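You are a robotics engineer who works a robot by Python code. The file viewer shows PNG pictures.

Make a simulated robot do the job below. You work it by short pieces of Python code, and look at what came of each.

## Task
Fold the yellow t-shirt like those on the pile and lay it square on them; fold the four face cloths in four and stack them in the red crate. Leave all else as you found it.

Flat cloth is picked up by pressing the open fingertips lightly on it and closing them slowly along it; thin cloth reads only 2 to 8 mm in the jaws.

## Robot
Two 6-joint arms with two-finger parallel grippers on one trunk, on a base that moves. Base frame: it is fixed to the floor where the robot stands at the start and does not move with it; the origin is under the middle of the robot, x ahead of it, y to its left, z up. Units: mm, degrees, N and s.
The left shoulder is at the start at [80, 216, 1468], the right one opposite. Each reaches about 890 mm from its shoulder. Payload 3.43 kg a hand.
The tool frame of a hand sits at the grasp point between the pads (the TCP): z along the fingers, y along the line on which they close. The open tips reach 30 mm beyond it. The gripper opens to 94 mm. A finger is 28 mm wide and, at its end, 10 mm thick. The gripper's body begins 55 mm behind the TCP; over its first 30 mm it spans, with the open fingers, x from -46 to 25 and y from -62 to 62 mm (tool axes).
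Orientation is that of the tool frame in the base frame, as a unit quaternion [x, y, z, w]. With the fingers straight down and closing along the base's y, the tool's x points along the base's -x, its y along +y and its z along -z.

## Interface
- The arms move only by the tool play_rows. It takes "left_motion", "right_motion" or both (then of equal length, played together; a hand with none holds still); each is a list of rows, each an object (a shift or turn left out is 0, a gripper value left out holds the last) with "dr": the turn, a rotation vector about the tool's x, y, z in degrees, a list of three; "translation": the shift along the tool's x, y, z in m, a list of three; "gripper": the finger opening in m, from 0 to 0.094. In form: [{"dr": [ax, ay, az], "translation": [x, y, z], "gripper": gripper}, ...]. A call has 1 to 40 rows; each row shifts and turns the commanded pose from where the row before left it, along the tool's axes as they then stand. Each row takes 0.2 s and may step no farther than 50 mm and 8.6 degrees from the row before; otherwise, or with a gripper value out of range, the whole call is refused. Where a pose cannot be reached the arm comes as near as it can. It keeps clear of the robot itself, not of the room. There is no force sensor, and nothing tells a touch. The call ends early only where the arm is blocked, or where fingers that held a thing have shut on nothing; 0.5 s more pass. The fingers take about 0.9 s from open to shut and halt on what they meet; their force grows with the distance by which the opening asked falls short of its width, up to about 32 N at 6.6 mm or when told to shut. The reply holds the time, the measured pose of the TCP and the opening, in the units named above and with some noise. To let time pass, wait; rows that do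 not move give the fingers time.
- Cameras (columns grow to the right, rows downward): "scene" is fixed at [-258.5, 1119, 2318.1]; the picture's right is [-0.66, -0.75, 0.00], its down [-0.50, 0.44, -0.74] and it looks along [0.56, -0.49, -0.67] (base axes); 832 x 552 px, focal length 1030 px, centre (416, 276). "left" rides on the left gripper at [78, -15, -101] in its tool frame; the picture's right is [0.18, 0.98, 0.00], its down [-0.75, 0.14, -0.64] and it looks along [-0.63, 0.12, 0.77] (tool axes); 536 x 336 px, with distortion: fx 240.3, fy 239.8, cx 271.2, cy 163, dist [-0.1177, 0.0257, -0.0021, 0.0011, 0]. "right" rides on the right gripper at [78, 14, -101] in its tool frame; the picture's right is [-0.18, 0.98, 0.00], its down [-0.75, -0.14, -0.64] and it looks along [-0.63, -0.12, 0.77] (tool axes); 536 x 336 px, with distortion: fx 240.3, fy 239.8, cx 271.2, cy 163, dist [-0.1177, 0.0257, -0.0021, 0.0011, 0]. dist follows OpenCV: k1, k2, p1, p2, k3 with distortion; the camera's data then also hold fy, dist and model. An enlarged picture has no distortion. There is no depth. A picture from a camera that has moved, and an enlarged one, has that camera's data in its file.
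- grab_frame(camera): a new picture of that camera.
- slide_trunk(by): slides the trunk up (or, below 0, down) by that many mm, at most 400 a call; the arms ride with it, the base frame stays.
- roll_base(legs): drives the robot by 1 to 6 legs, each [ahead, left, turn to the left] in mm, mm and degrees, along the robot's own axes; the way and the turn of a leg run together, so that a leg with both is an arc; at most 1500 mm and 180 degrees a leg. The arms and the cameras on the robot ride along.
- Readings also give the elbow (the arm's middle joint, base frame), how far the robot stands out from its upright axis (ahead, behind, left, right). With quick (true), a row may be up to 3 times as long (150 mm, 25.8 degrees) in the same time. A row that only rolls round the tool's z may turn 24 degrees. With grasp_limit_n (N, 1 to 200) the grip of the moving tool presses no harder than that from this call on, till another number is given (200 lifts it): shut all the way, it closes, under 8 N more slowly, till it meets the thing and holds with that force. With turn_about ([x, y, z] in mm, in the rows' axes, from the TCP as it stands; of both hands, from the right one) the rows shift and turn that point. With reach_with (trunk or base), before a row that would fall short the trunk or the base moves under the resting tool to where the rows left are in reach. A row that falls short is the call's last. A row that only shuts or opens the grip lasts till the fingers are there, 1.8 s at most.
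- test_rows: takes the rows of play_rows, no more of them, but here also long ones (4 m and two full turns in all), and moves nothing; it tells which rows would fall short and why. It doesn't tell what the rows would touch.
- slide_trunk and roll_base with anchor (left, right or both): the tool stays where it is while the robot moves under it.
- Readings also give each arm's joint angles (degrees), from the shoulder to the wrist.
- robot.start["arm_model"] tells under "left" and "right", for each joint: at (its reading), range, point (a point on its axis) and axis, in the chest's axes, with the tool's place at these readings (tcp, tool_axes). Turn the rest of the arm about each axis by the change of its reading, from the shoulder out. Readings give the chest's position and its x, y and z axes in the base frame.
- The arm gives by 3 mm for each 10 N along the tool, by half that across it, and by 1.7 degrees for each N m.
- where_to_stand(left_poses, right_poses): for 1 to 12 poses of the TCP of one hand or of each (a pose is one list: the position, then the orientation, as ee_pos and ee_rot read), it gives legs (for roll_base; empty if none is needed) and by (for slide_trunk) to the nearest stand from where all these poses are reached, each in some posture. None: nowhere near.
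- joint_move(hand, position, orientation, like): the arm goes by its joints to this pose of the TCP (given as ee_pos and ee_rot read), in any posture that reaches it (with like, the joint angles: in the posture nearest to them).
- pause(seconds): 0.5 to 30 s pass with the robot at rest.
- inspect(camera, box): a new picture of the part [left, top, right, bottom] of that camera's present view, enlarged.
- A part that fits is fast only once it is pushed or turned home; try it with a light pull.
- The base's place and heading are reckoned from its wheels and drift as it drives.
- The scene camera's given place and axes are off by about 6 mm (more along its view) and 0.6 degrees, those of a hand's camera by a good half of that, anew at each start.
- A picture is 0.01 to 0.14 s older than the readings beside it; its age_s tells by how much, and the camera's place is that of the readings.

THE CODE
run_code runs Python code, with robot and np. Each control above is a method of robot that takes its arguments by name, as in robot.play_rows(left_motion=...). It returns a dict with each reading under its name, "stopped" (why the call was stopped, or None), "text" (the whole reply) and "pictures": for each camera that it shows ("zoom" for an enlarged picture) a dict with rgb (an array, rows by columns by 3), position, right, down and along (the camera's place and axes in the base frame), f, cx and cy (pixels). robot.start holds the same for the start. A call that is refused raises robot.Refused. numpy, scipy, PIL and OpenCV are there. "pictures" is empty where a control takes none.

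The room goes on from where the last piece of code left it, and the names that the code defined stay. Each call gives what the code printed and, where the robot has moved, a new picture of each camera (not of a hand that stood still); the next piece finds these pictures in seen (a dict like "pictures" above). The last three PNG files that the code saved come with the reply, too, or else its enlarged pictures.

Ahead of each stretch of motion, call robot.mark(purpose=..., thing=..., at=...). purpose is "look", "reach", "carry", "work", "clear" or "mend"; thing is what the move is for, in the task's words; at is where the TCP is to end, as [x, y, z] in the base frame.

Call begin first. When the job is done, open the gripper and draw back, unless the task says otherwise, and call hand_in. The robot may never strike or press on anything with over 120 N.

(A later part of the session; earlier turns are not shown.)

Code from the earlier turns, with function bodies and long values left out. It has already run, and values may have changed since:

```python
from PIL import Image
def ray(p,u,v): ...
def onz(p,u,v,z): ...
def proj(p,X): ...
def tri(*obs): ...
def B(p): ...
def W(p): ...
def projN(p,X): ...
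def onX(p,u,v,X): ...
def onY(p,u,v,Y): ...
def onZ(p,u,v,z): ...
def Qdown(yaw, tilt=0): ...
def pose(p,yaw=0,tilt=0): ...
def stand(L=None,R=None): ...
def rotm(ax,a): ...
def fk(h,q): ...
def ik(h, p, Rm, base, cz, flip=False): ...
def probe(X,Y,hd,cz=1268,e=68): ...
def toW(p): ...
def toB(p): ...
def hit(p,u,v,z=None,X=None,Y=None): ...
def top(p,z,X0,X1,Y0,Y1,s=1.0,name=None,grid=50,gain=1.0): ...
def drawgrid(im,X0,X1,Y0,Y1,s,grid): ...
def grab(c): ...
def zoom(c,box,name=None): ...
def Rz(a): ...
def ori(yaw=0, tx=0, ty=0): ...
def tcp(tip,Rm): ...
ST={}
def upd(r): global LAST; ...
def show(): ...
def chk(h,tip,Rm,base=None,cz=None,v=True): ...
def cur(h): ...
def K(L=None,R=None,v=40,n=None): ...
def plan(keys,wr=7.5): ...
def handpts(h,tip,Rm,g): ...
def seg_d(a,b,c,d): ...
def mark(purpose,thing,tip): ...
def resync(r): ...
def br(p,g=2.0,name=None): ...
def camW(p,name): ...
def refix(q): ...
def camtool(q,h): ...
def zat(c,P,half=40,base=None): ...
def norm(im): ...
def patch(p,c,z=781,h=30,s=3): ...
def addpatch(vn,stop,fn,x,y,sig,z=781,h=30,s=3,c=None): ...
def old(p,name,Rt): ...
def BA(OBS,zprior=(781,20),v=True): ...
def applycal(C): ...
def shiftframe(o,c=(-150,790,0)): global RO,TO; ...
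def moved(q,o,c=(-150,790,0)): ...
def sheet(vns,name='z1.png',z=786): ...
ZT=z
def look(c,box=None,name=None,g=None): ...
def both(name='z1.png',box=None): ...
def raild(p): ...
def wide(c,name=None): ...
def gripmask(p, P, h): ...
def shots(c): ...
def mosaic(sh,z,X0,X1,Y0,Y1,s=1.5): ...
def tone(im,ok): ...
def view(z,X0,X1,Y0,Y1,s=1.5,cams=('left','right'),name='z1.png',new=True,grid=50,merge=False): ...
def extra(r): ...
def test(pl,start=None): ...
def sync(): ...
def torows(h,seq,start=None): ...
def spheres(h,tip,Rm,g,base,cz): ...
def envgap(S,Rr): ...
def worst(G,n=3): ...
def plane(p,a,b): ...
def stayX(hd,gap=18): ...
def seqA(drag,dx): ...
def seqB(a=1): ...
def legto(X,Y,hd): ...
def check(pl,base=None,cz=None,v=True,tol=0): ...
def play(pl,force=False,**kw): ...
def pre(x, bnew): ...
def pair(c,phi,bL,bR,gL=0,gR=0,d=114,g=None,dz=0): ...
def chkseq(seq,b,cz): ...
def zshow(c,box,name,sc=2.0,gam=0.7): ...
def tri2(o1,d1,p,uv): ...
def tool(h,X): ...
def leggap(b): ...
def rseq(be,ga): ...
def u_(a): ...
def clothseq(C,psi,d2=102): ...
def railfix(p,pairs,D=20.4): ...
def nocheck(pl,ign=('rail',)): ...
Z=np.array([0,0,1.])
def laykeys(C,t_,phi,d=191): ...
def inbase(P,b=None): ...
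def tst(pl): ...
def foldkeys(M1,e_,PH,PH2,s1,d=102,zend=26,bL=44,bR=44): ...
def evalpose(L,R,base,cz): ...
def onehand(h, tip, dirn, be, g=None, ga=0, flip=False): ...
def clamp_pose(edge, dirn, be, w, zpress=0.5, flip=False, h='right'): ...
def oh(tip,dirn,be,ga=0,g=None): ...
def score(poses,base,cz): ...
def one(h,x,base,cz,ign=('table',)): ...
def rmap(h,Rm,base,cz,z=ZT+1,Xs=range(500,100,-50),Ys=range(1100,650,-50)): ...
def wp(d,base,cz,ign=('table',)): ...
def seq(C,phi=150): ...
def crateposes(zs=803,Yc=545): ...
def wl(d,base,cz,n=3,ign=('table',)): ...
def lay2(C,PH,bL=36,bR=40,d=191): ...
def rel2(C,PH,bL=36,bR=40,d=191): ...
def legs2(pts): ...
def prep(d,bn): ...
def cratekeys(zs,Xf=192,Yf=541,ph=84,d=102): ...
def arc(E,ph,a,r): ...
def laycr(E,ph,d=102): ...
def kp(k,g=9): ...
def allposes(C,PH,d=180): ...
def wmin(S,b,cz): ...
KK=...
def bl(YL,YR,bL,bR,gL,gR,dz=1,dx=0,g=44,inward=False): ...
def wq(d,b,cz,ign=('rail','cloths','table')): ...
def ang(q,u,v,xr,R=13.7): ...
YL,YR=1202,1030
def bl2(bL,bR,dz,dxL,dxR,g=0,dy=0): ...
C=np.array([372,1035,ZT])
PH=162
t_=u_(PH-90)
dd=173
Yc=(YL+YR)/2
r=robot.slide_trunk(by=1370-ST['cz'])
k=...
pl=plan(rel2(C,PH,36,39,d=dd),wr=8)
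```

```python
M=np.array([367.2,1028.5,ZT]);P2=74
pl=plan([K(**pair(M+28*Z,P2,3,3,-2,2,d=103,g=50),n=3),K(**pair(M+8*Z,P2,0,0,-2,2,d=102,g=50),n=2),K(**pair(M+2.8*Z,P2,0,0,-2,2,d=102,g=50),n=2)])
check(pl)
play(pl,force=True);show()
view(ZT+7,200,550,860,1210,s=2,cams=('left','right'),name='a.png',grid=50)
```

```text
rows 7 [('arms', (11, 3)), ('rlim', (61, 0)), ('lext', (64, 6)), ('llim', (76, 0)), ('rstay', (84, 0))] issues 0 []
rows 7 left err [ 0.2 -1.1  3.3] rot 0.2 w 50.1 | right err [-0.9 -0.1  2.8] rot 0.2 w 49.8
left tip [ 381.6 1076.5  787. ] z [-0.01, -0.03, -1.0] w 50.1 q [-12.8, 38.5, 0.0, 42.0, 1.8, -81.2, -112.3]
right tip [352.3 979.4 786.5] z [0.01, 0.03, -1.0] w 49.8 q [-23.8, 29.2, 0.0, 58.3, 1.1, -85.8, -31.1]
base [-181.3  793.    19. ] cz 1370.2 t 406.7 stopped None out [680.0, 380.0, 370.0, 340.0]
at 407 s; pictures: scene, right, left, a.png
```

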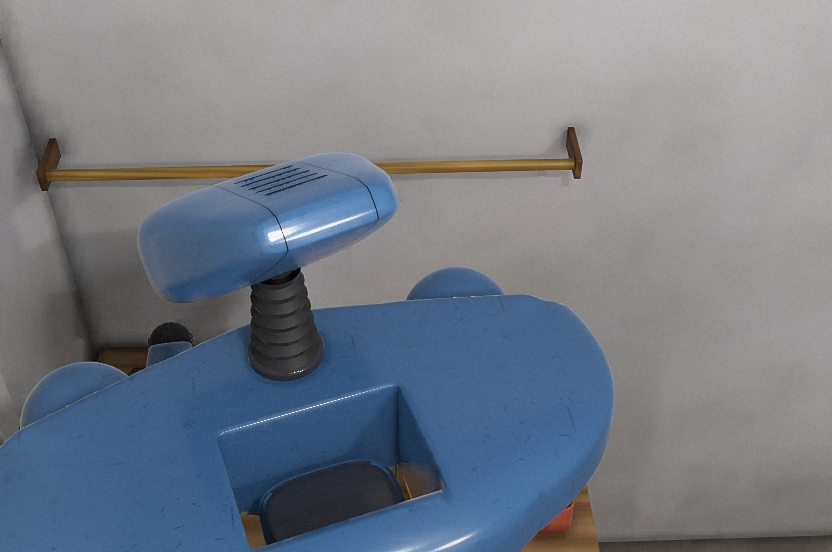

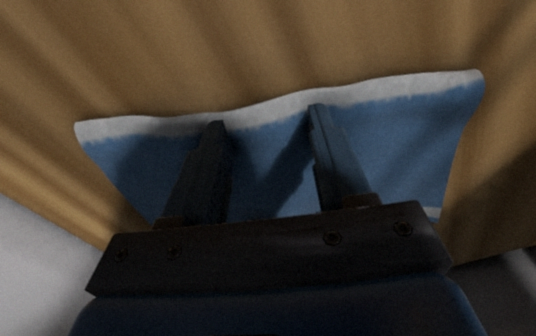

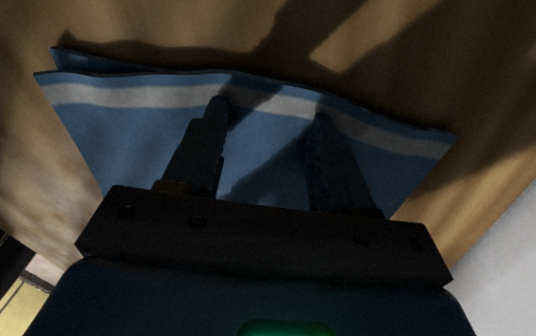

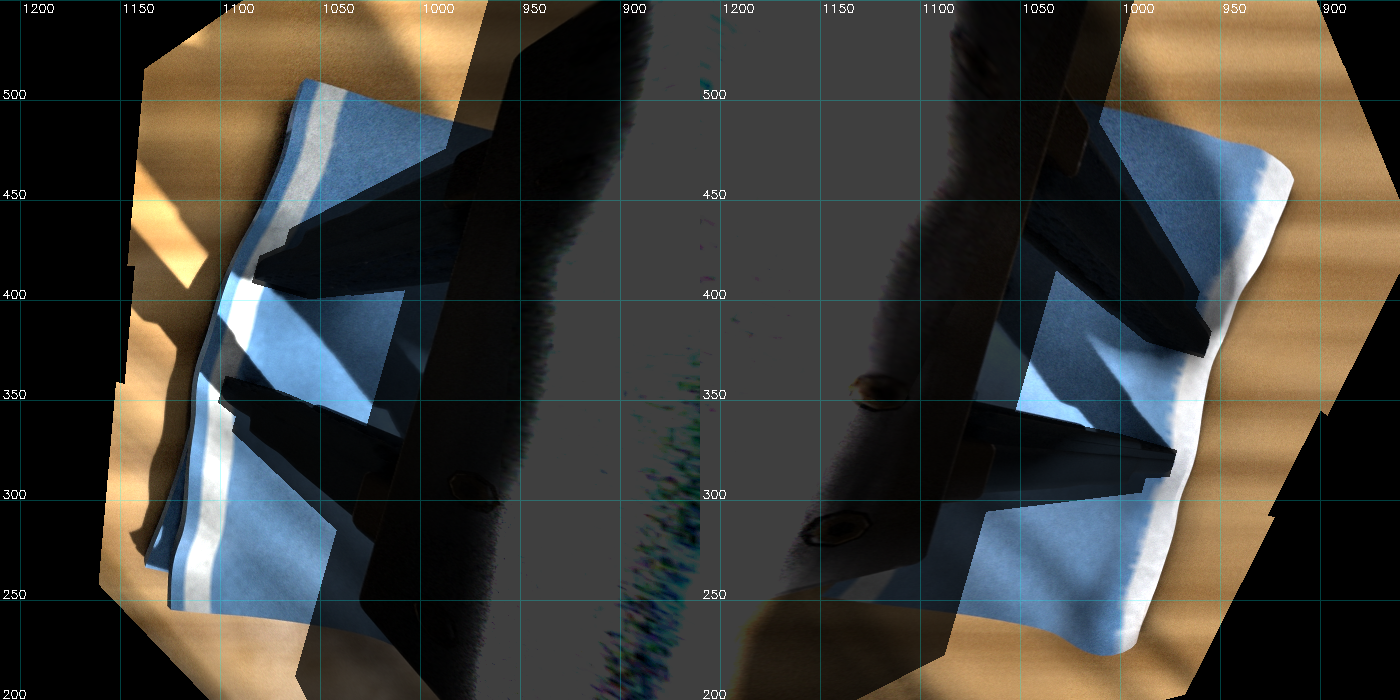

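```python
play(plan([K(**pair(M+2.6*Z,P2,0,0,-2,2,d=102,g=0),n=9)]),force=True)
print(ST['left'][2],ST['right'][2])
both('a.png',[120,20,420,200])
KK2=[((c[0],c[1]+3,c[2]+17),p,b,n) for c,p,b,n in KK]
CR={'c%d'%i:pair(c,p,b,b,-2,2,d=102,g=9) for i,(c,p,b,n) in enumerate(KK2)}
CR['out']=pair([170,548,903],86,27,27,-2,2,d=102,g=32)
for b in [(-248,540,0),(-248,570,0),(-248,620,0),(-248,680,0),(-265,560,0),(-265,680,0),(-280,560,0)]:
    print(b,wmin(CR,b,1370))
```

```text
rows 9 left err [ 0.2 -1.9  3.4] rot 0.2 w 10.5 | right err [-0.7  1.2  4.1] rot 0.4 w 9.0
10.5 9.0
(-248, 540, 0) (np.float64(15.228257872369568), 'c1', 'lbody')
(-248, 570, 0) (np.float64(12.669059353809075), 'c2', 'lbody')
(-248, 620, 0) (np.float64(6.495203105722567), 'c4', 'lbody')
(-248, 680, 0) (np.float64(10.77461592851445), 'out', 'lbody')
(-265, 560, 0) (np.float64(10.961275819440061), 'c2', 'lbody')
(-265, 680, 0) (np.float64(17.039532959560262), 'c1', 'lstay')
(-280, 560, 0) (np.float64(11.958201783483105), 'c3', 'lbody')
at 411 s; pictures: scene, right, left, a.png
```

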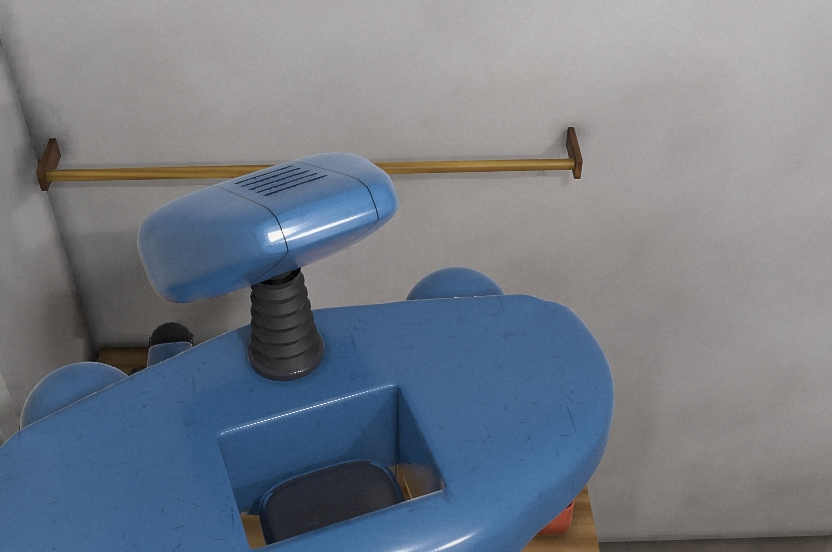

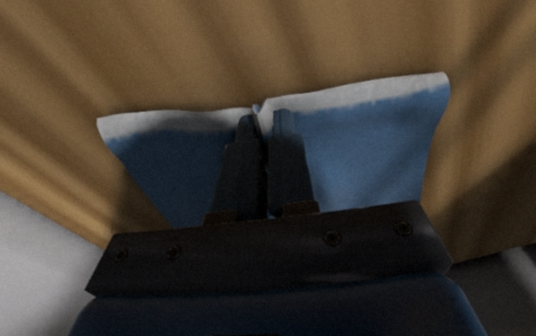

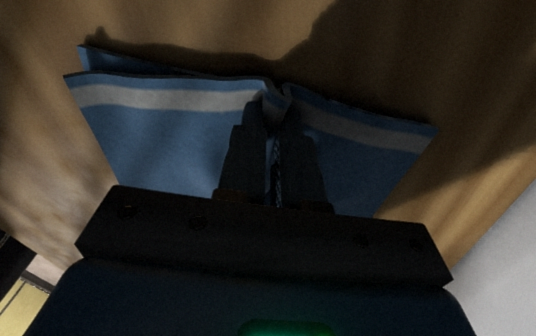

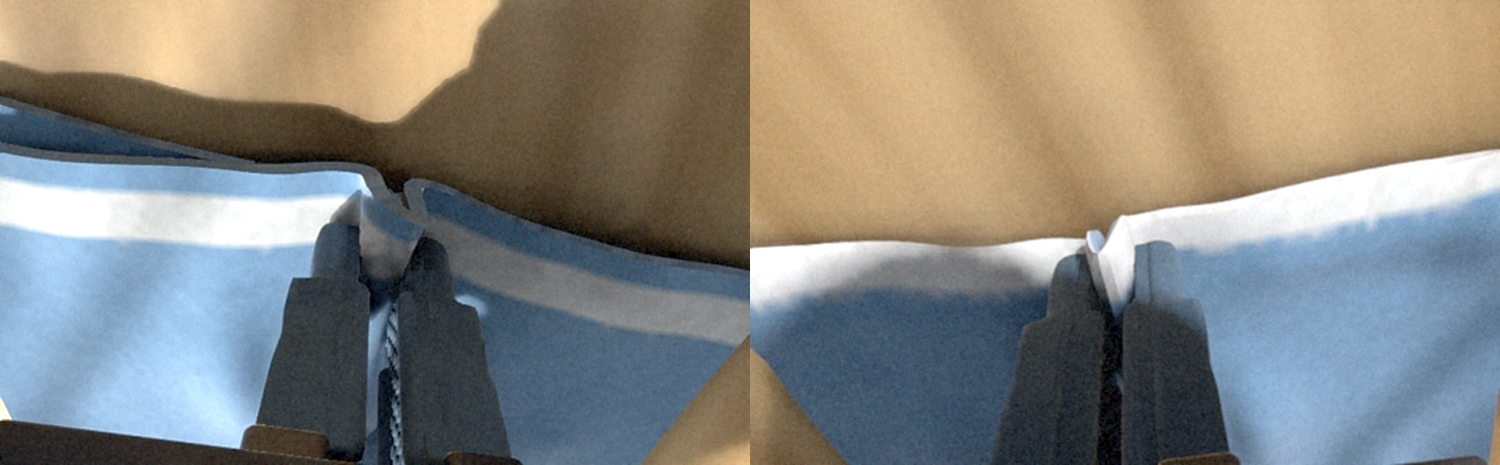

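```python
bn=(-268,680,0)
lg,gm=legs2([bn]);print(lg,gm)
mark('work','blue face cloth',M+160*Z)
tgt=pair([290,552,1025],86,43,43,-2,2,d=102)
k=[K(**pair(M+25*Z,P2,2,2,-2,2,d=102),n=2),K(**pair(M+85*Z,P2+6,13,13,-2,2,d=102),n=3),K(**pair(M+[10,-25,170],P2+18,28,28,-2,2,d=102),n=3),K(**prep(tgt,bn),n=5)]
pl=plan(k);check(pl);play(pl)
assert gm>20 and min(ST['left'][2],ST['right'][2])>6
mark('carry','blue face cloth',[189,548,868])
r=robot.roll_base(legs=lg);resync(r);show()
qL=zshow('left',[110,0,430,200],'b.png',sc=1.6,gam=0.55);qR=zshow('right',[110,0,430,200],'c.png',sc=1.6,gam=0.6)
view(853,110,360,400,680,s=2.4,cams=('left','right'),name='a.png',grid=50)
```

```text
[[-104.57834282733461, -97.59721993836136, -18.970089675328587]] 62.16089105442899
rows 13 [('arms', (9, 12)), ('rbody', (28, 12)), ('lstay', (31, 12)), ('rlim', (54, 12)), ('rstay', (62, 8))] issues 0 []
rows 13 left err [ 0.4 -3.   2.5] rot 0.7 w 9.9 | right err [-1.4 -2.5  0.1] rot 0.3 w 8.7
left tip [ 293.7  605.4 1025.1] z [0.68, -0.08, -0.73] w 9.9 q [-40.7, 17.9, 0.0, 109.0, -22.5, -89.1, -60.4]
right tip [ 285.   505.2 1024. ] z [0.68, -0.02, -0.73] w 8.7 q [-7.3, 2.7, 0.0, 129.6, -5.7, -89.6, -81.3]
base [-265.7  685.5   -0.1] cz 1370.1 t 415.6 stopped None out [570.0, 390.0, 360.0, 380.0]
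at 417 s; pictures: scene, right, left, b.png, c.png, a.png
```

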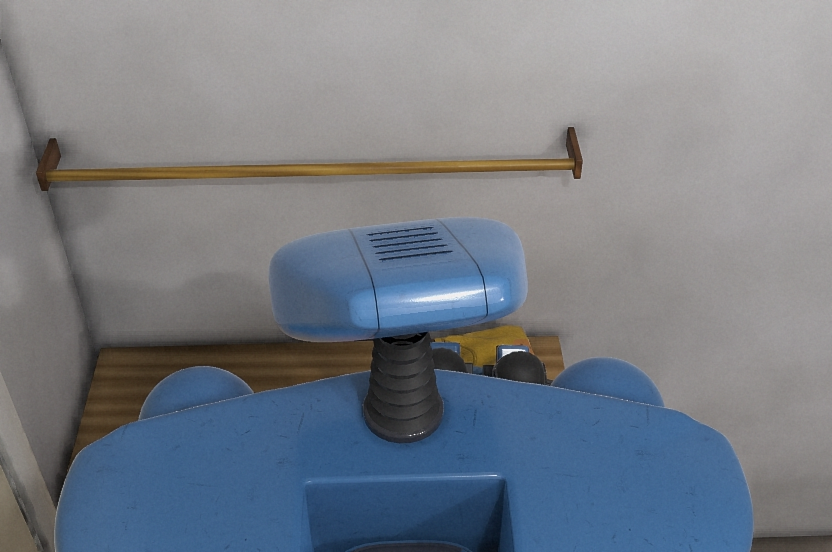

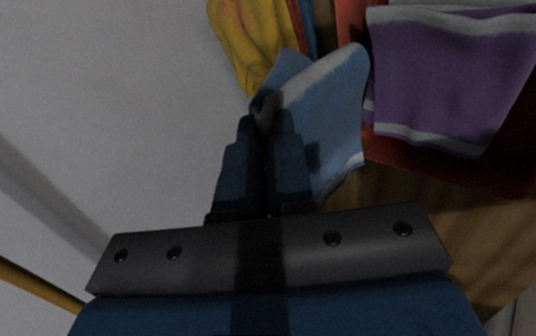

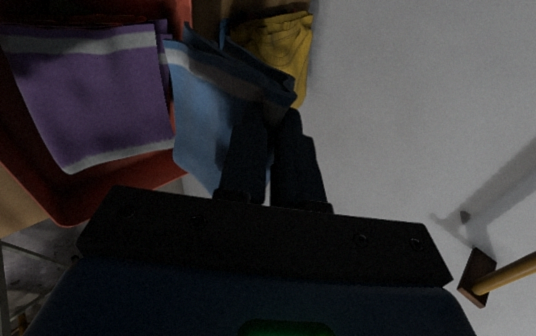

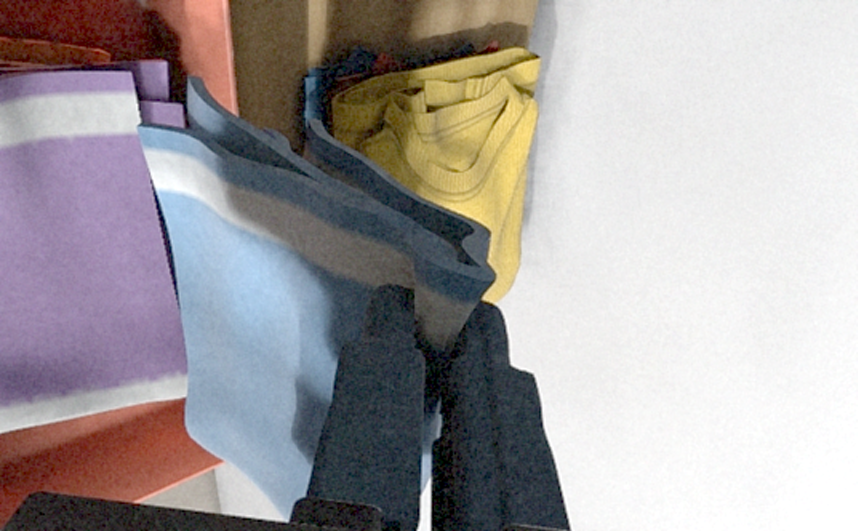

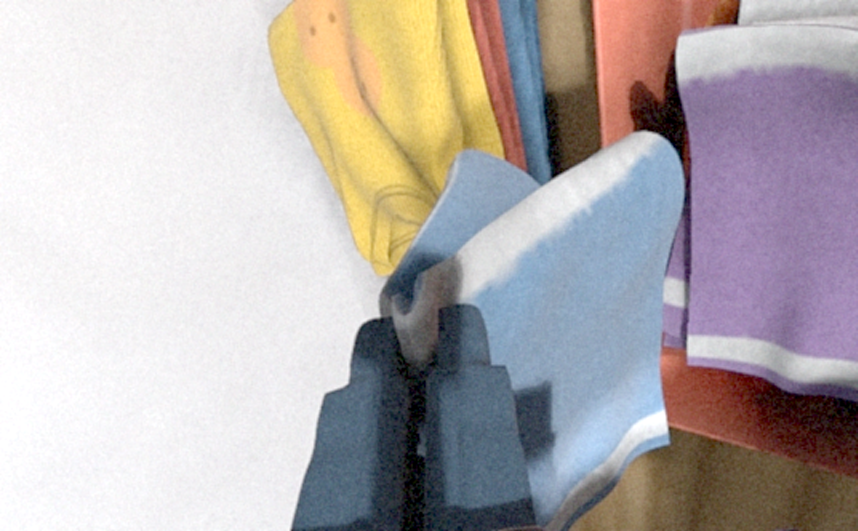

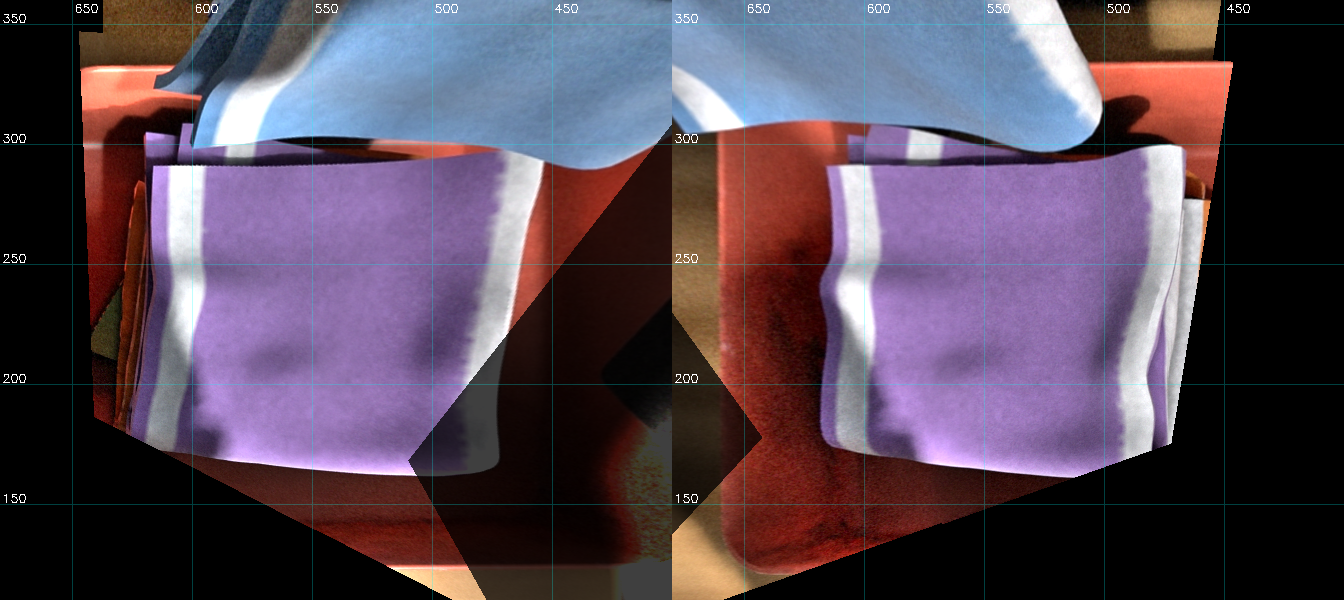

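```python
print('outer corner',tri((qL,139,126),(qR,668,443)))
print('stripe',tri((qL,147,152),(qR,667,432)))
print('bulge',tri((qL,187,420),(qR,684,180)))
print('spine',tri((qL,218,465),(qR,660,138)))
print('purple corner',tri((qL,133,72),(qR,687,364)),'purple spine',tri((qL,187,385),(qR,678,62)))
```

```text
outer corner (array([270.9, 617.3, 911.4]), [1.5, 1.5])
stripe (array([271.2, 609.9, 912.4]), [1.3, 1.3])
bulge (array([265.7, 497.1, 915.6]), [0.7, 0.7])
spine (array([268.2, 479.5, 931. ]), [1.1, 1.1])
purple corner (array([291.3, 615.8, 852.7]), [0.2, 0.2]) purple spine (array([288.1, 473. , 867.9]), [3.3, 3.3])
at 417 s; pictures: none, as the robot has not moved
```

```python
KK=[((304,543,992),89,47,2),((300,542,971),89,47,2),((268,543,963),89,44,2),((239,544,945),88,39,2),((217,546,922),87,34,2),((199,547,898),86,30,2),((186,548,868),86,27,3)]
pl=plan([K(**pair(c,p,b,b,-2,2,d=102),n=n) for c,p,b,n in KK]);check(pl)
play({h:pl[h][:10] for h in pl});show()
qL=zshow('left',[170,5,370,185],'a.png',sc=1.6,gam=0.5);qR=zshow('right',[170,20,370,200],'b.png',sc=1.6,gam=0.55)
```

```text
rows 15 [('arms', (9, 0)), ('lstay', (19, 5)), ('lbody', (25, 14)), ('rcrate', (30, 14)), ('rbody', (32, 0))] issues 0 []
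rows 10 left err [-1.  -2.3  0.1] rot 0.5 w 9.9 | right err [-1.3 -1.5  0.2] rot 0.6 w 8.4
left tip [218.8 594.7 922.3] z [0.56, -0.06, -0.82] w 9.9 q [-46.4, 9.2, 0.0, 105.3, -21.6, -87.2, -50.9]
right tip [213.3 493.7 922.4] z [0.57, 0.01, -0.82] w 8.4 q [-5.5, -10.7, 0.0, 127.3, -2.6, -82.1, -82.0]
base [-267.8  682.4   -0.1] cz 1370.1 t 419.1 stopped None out [500.0, 390.0, 360.0, 380.0]
at 419 s; pictures: scene, right, left, a.png, b.png
```

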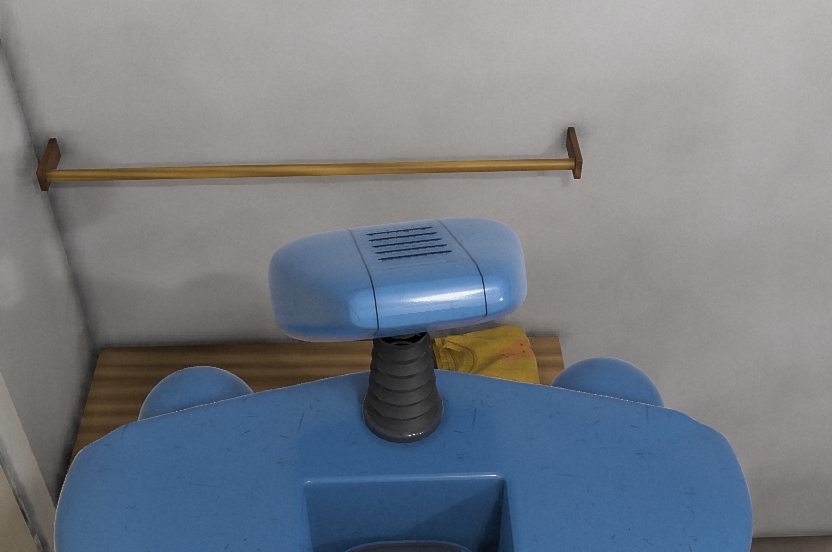

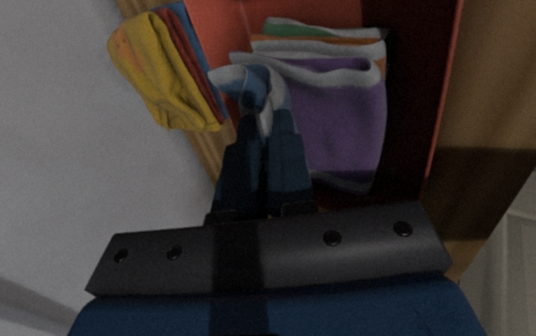

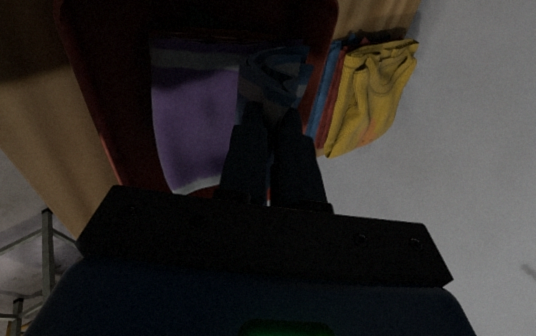

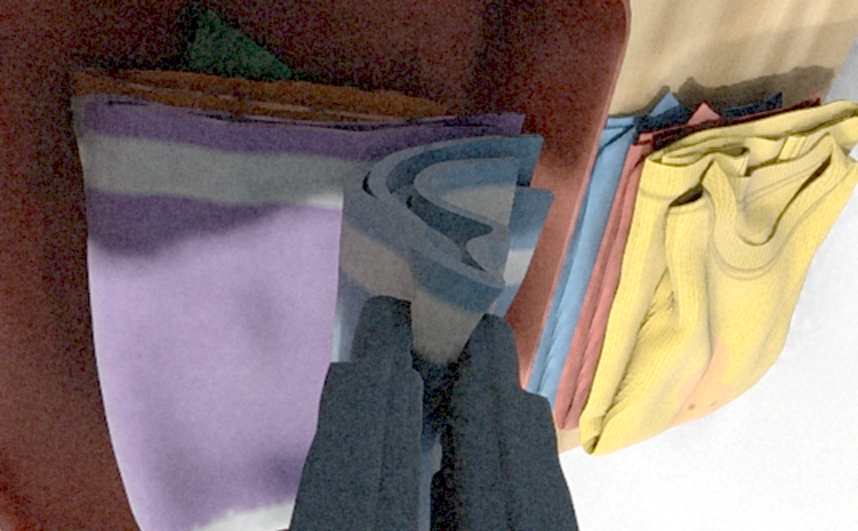

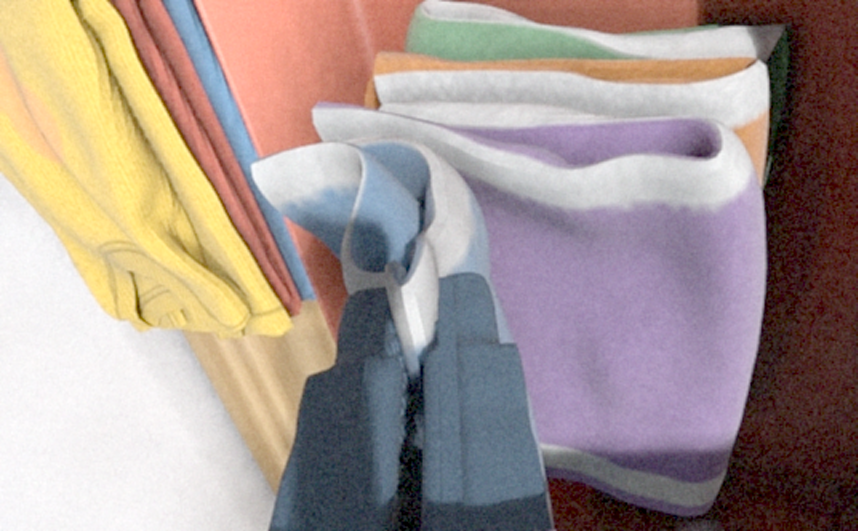

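```python
play({h:pl[h][10:] for h in pl});show()
qL=zshow('left',[200,5,400,185],'a.png',sc=1.6,gam=0.55);qR=zshow('right',[140,20,340,200],'b.png',sc=1.6,gam=0.6)
```

```text
rows 5 left err [-2.2 -1.6 -0.1] rot 0.4 w 9.9 | right err [-2.3 -1.2 -0.2] rot 0.5 w 8.4
left tip [187.5 597.2 868. ] z [0.46, -0.07, -0.89] w 9.9 q [-46.6, 6.5, 0.0, 101.4, -16.6, -85.9, -49.4]
right tip [180.3 496.  867.9] z [0.46, 0.0, -0.89] w 8.4 q [-6.3, -13.8, 0.0, 122.6, -2.7, -81.5, -80.3]
base [-268.1  682.6   -0.1] cz 1370.1 t 420.4 stopped None out [470.0, 390.0, 360.0, 380.0]
at 421 s; pictures: scene, right, left, a.png, b.png
```

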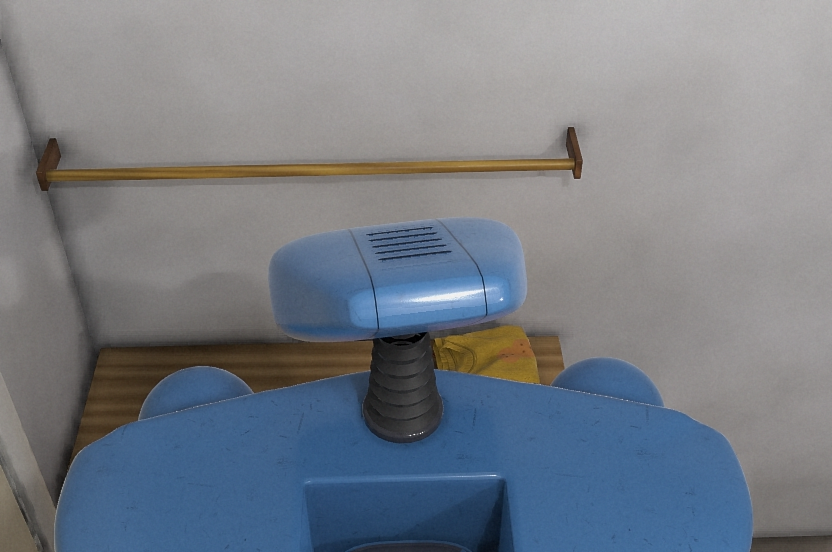

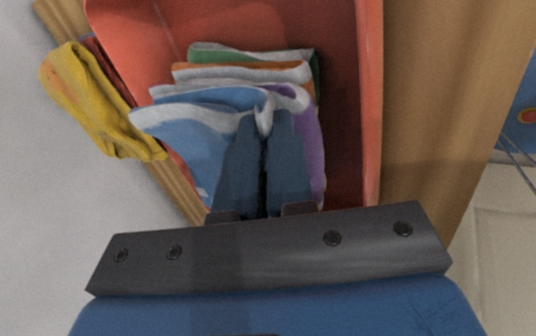

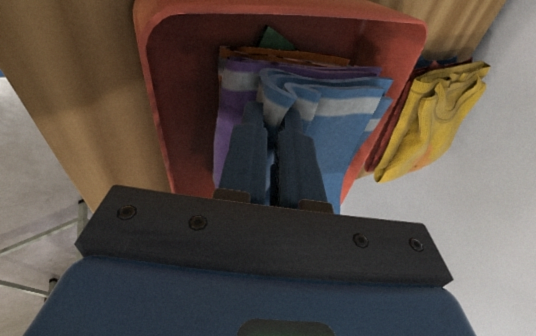

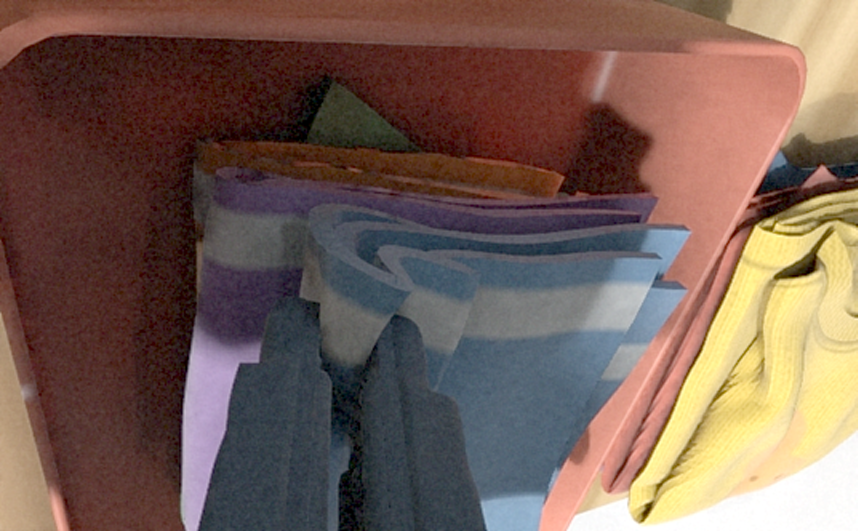

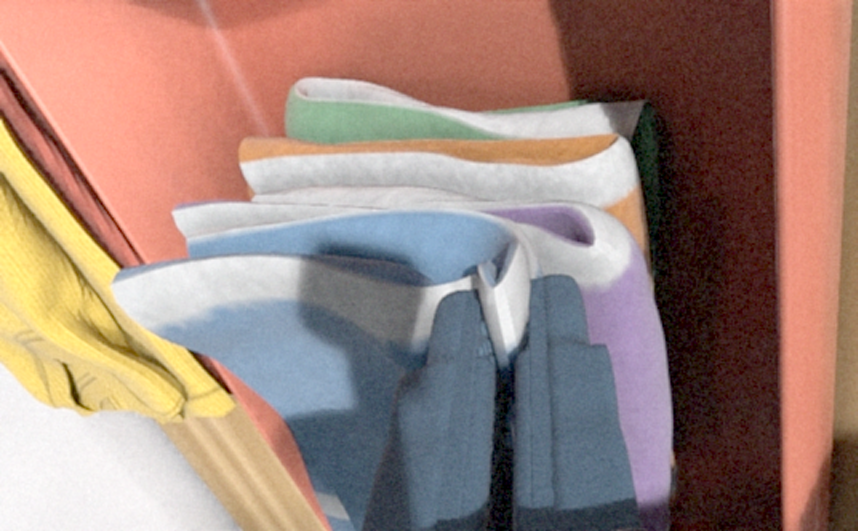

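```python
F=np.array([186,548,868.]);ph=86;tt=u_(ph-90)
mark('clear','blue face cloth',[275,548,1075])
pl=plan([K(**pair(F-2*tt+2*Z,ph,26,26,-2,2,d=102,g=30),n=2),K(**pair(F-2*tt+2*Z,ph,26,26,-2,2,d=102,g=30),n=2),K(**pair(F-20*tt+34*Z,ph,27,27,-2,2,d=102,g=32),n=3),K(**pair(F+[5,3,95],ph+2,29,29,-2,2,d=125,g=50),n=3),K(**pair([285,548,1060],90,36,36,0,0,d=200,g=80),n=4)])
check(pl);play(pl);show()
view(870,110,360,400,680,s=2.4,cams=('left','right'),name='a.png',grid=50)
qL=zshow('left',[40,0,270,170],'b.png',sc=1.6,gam=0.55);qR=zshow('right',[270,0,500,170],'c.png',sc=1.6,gam=0.6)
```

```text
rows 14 [('arms', (10, 5)), ('rcrate', (16, 1)), ('lbody', (19, 6)), ('lcrate', (21, 1)), ('lstay', (23, 10))] issues 0 []
rows 14 left err [-1.2 -3.2  0.2] rot 0.2 w 79.8 | right err [-1.6 -2.7  0. ] rot 0.3 w 80.4
left tip [ 283.8  644.8 1060.3] z [0.59, 0.0, -0.81] w 79.8 q [-37.2, 22.1, 0.0, 113.7, -21.7, -104.6, -64.3]
right tip [ 283.4  445.5 1060. ] z [0.59, 0.0, -0.81] w 80.4 q [3.7, 11.8, 0.0, 130.2, 2.6, -106.1, -92.2]
base [-268.2  682.6   -0.1] cz 1370.1 t 425.3 stopped None out [590.0, 390.0, 360.0, 380.0]
at 425 s; pictures: scene, right, left, a.png, b.png, c.png
```

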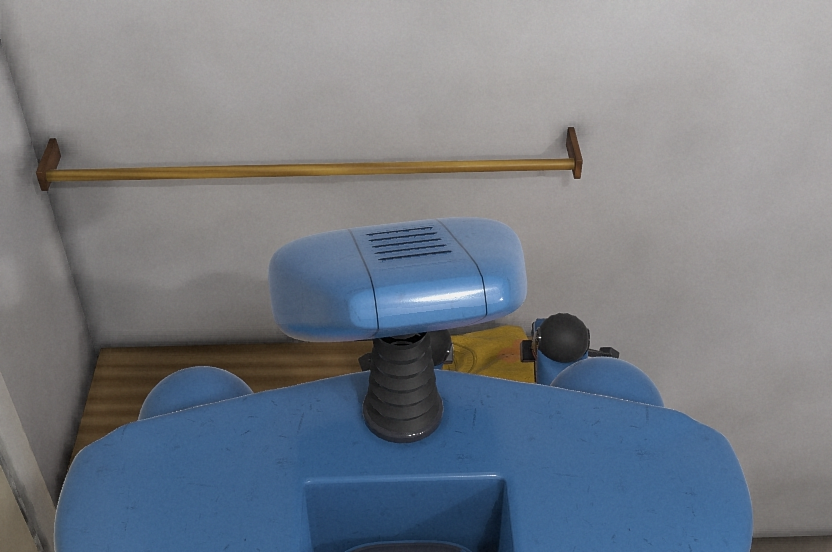

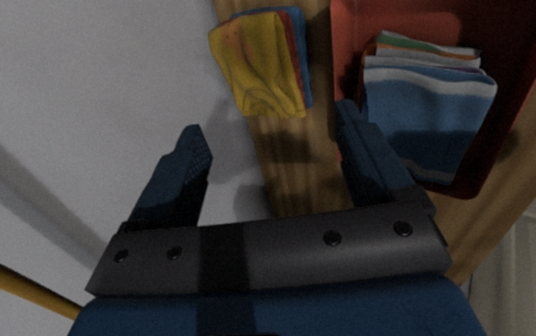

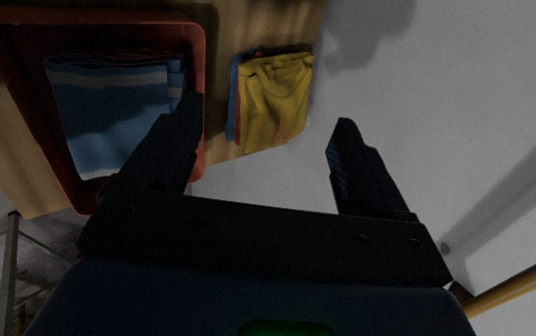

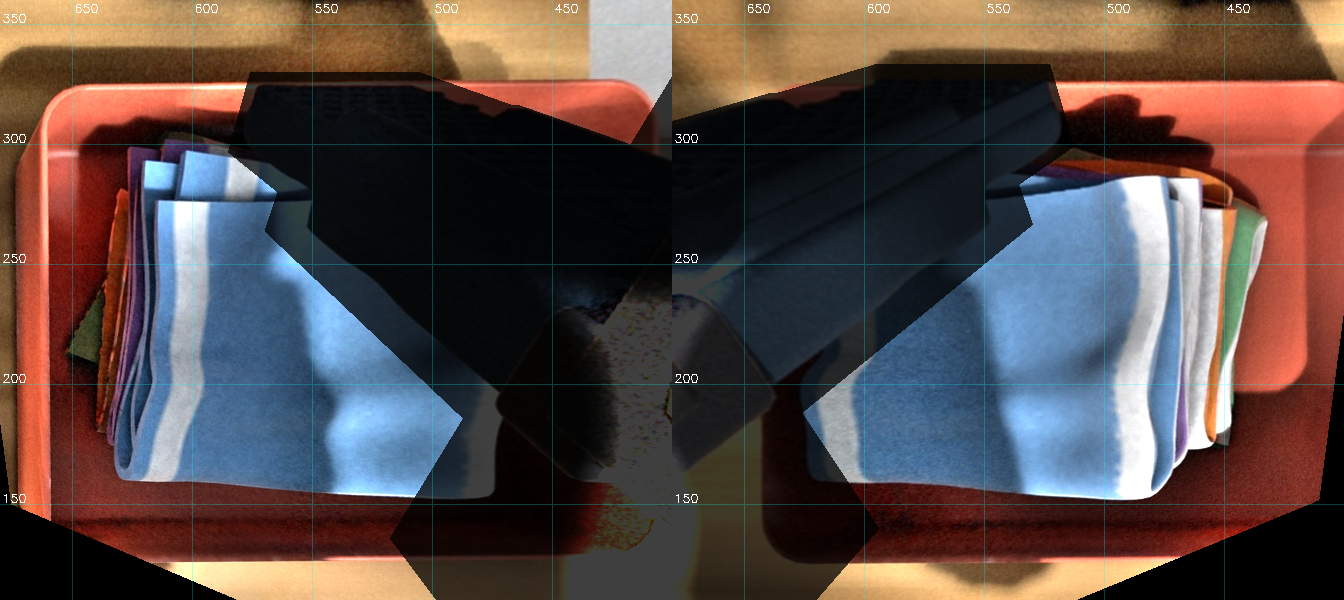

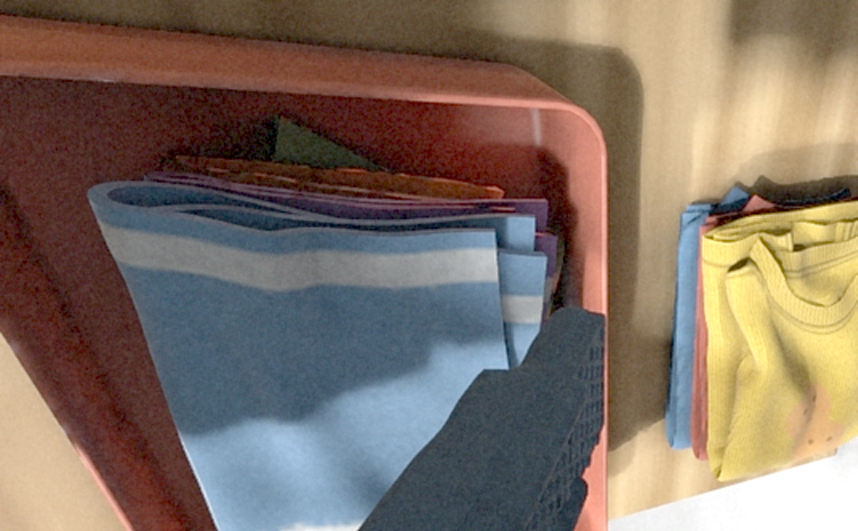

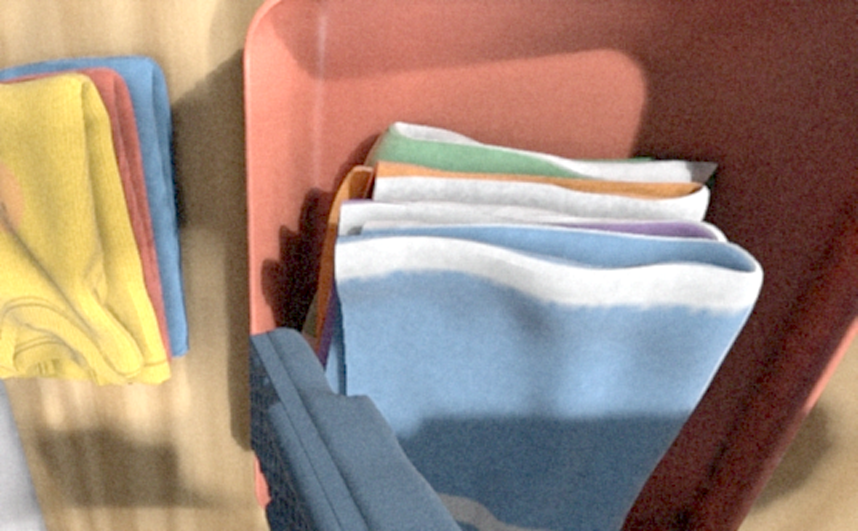

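```python
r=robot.pause(seconds=3);upd(r)
view(845,370,640,370,690,s=2.1,cams=('left','right'),name='a.png',grid=50)
view(849,90,380,350,710,s=1.9,cams=('left','right'),name='b.png',grid=50)
qL=zshow('left',[190,30,350,170],'t1.png',sc=1.3,gam=0.6);qR=zshow('right',[190,0,350,130],'t2.png',sc=1.3,gam=0.6)
Image.fromarray(np.hstack([qL['rgb'],qR['rgb']])).save('c.png')
view(845,370,640,370,690,s=2.1,cams=('left','right'),name='a.png',grid=50,new=False)
view(849,90,380,350,710,s=1.9,cams=('left','right'),name='b.png',grid=50,new=False)
```

```text
at 428 s; pictures: scene, c.png, a.png, b.png
```

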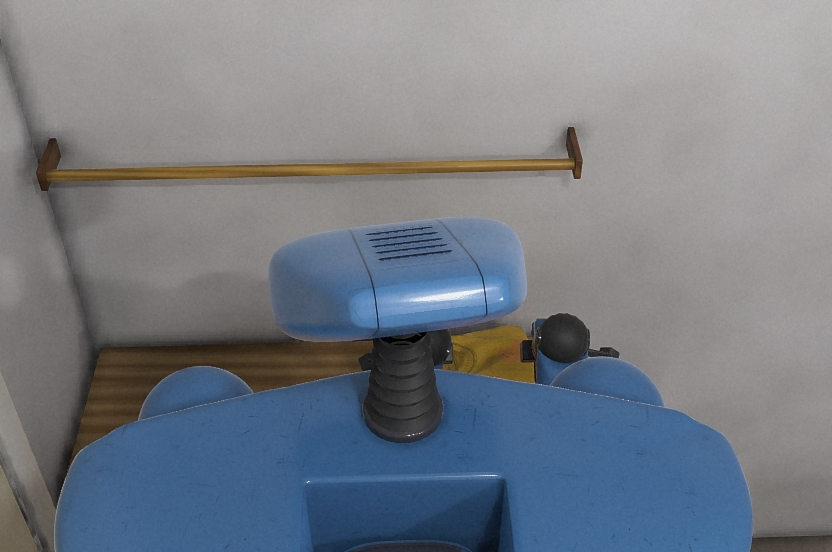

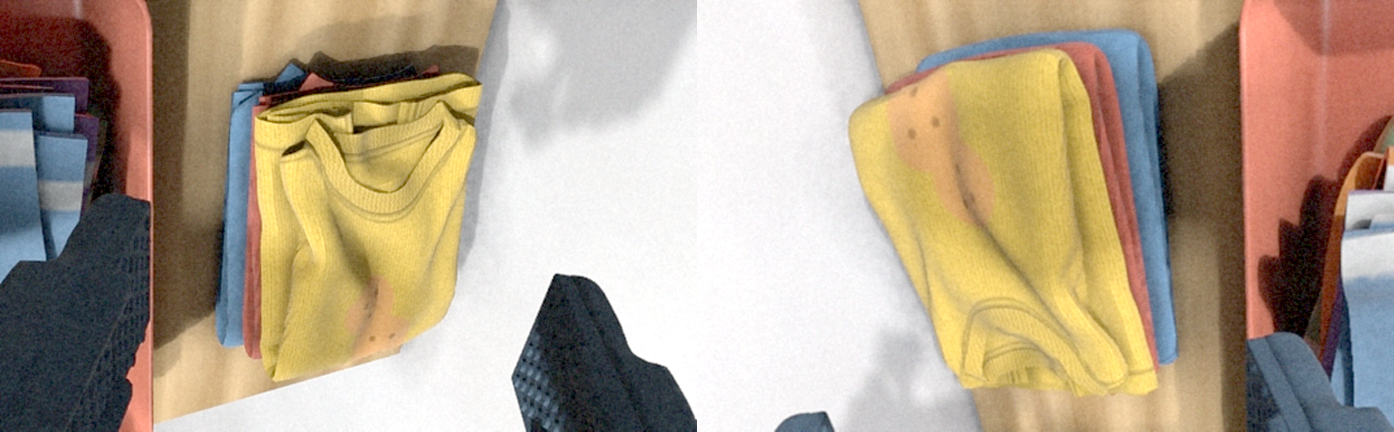

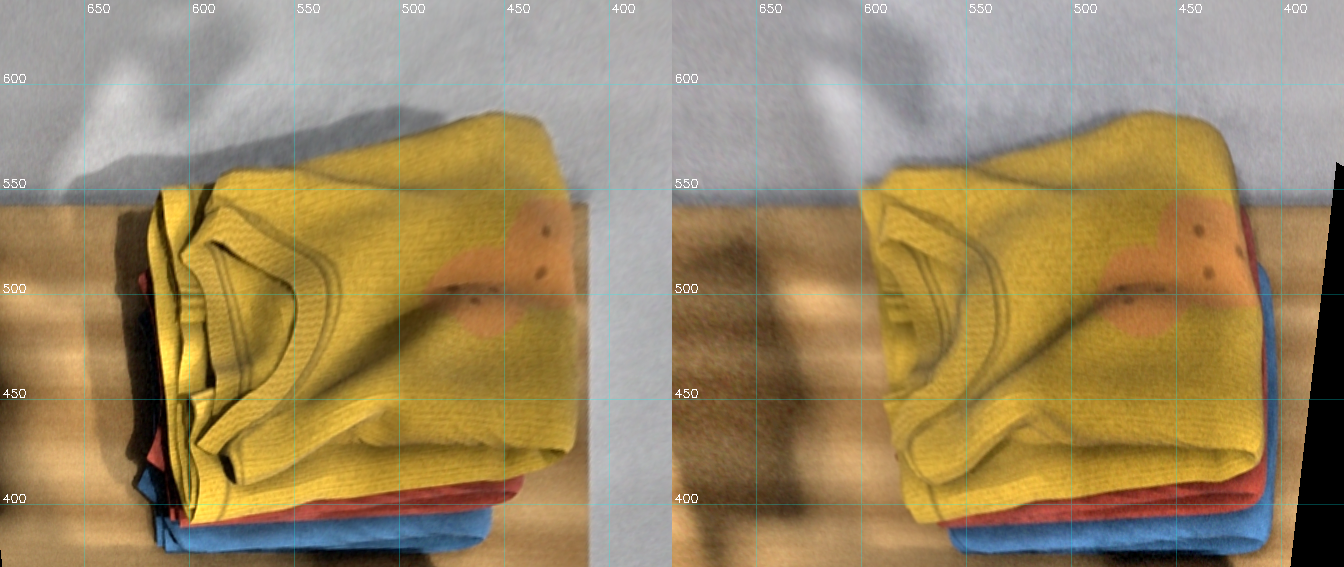

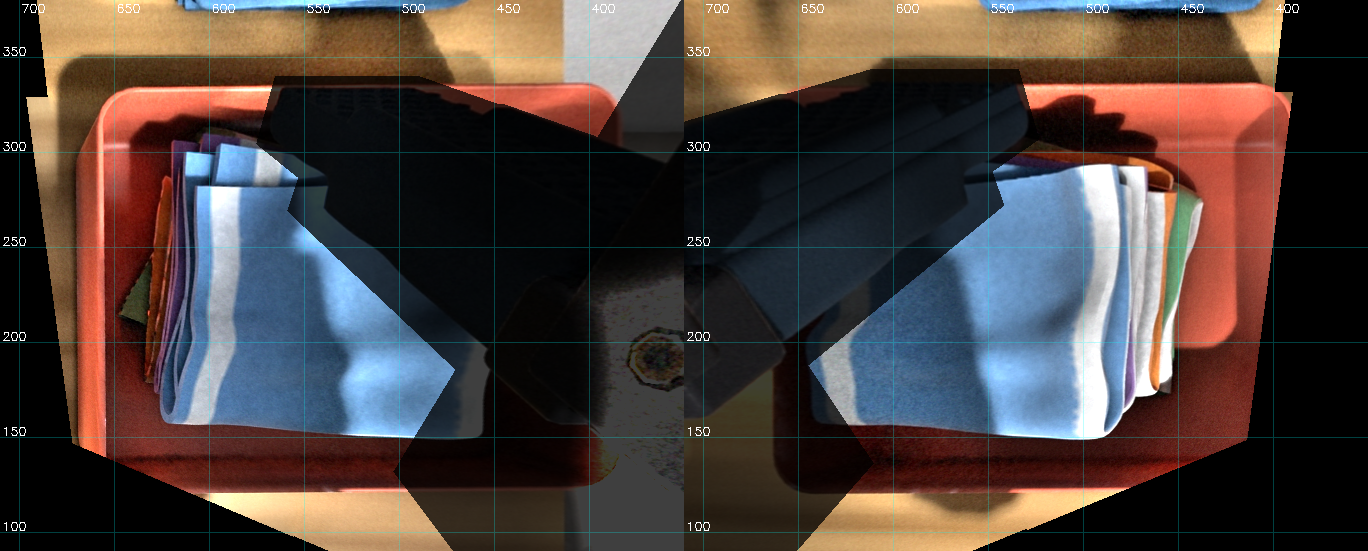

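Request:
hand_in()

```text
Handed in.
```

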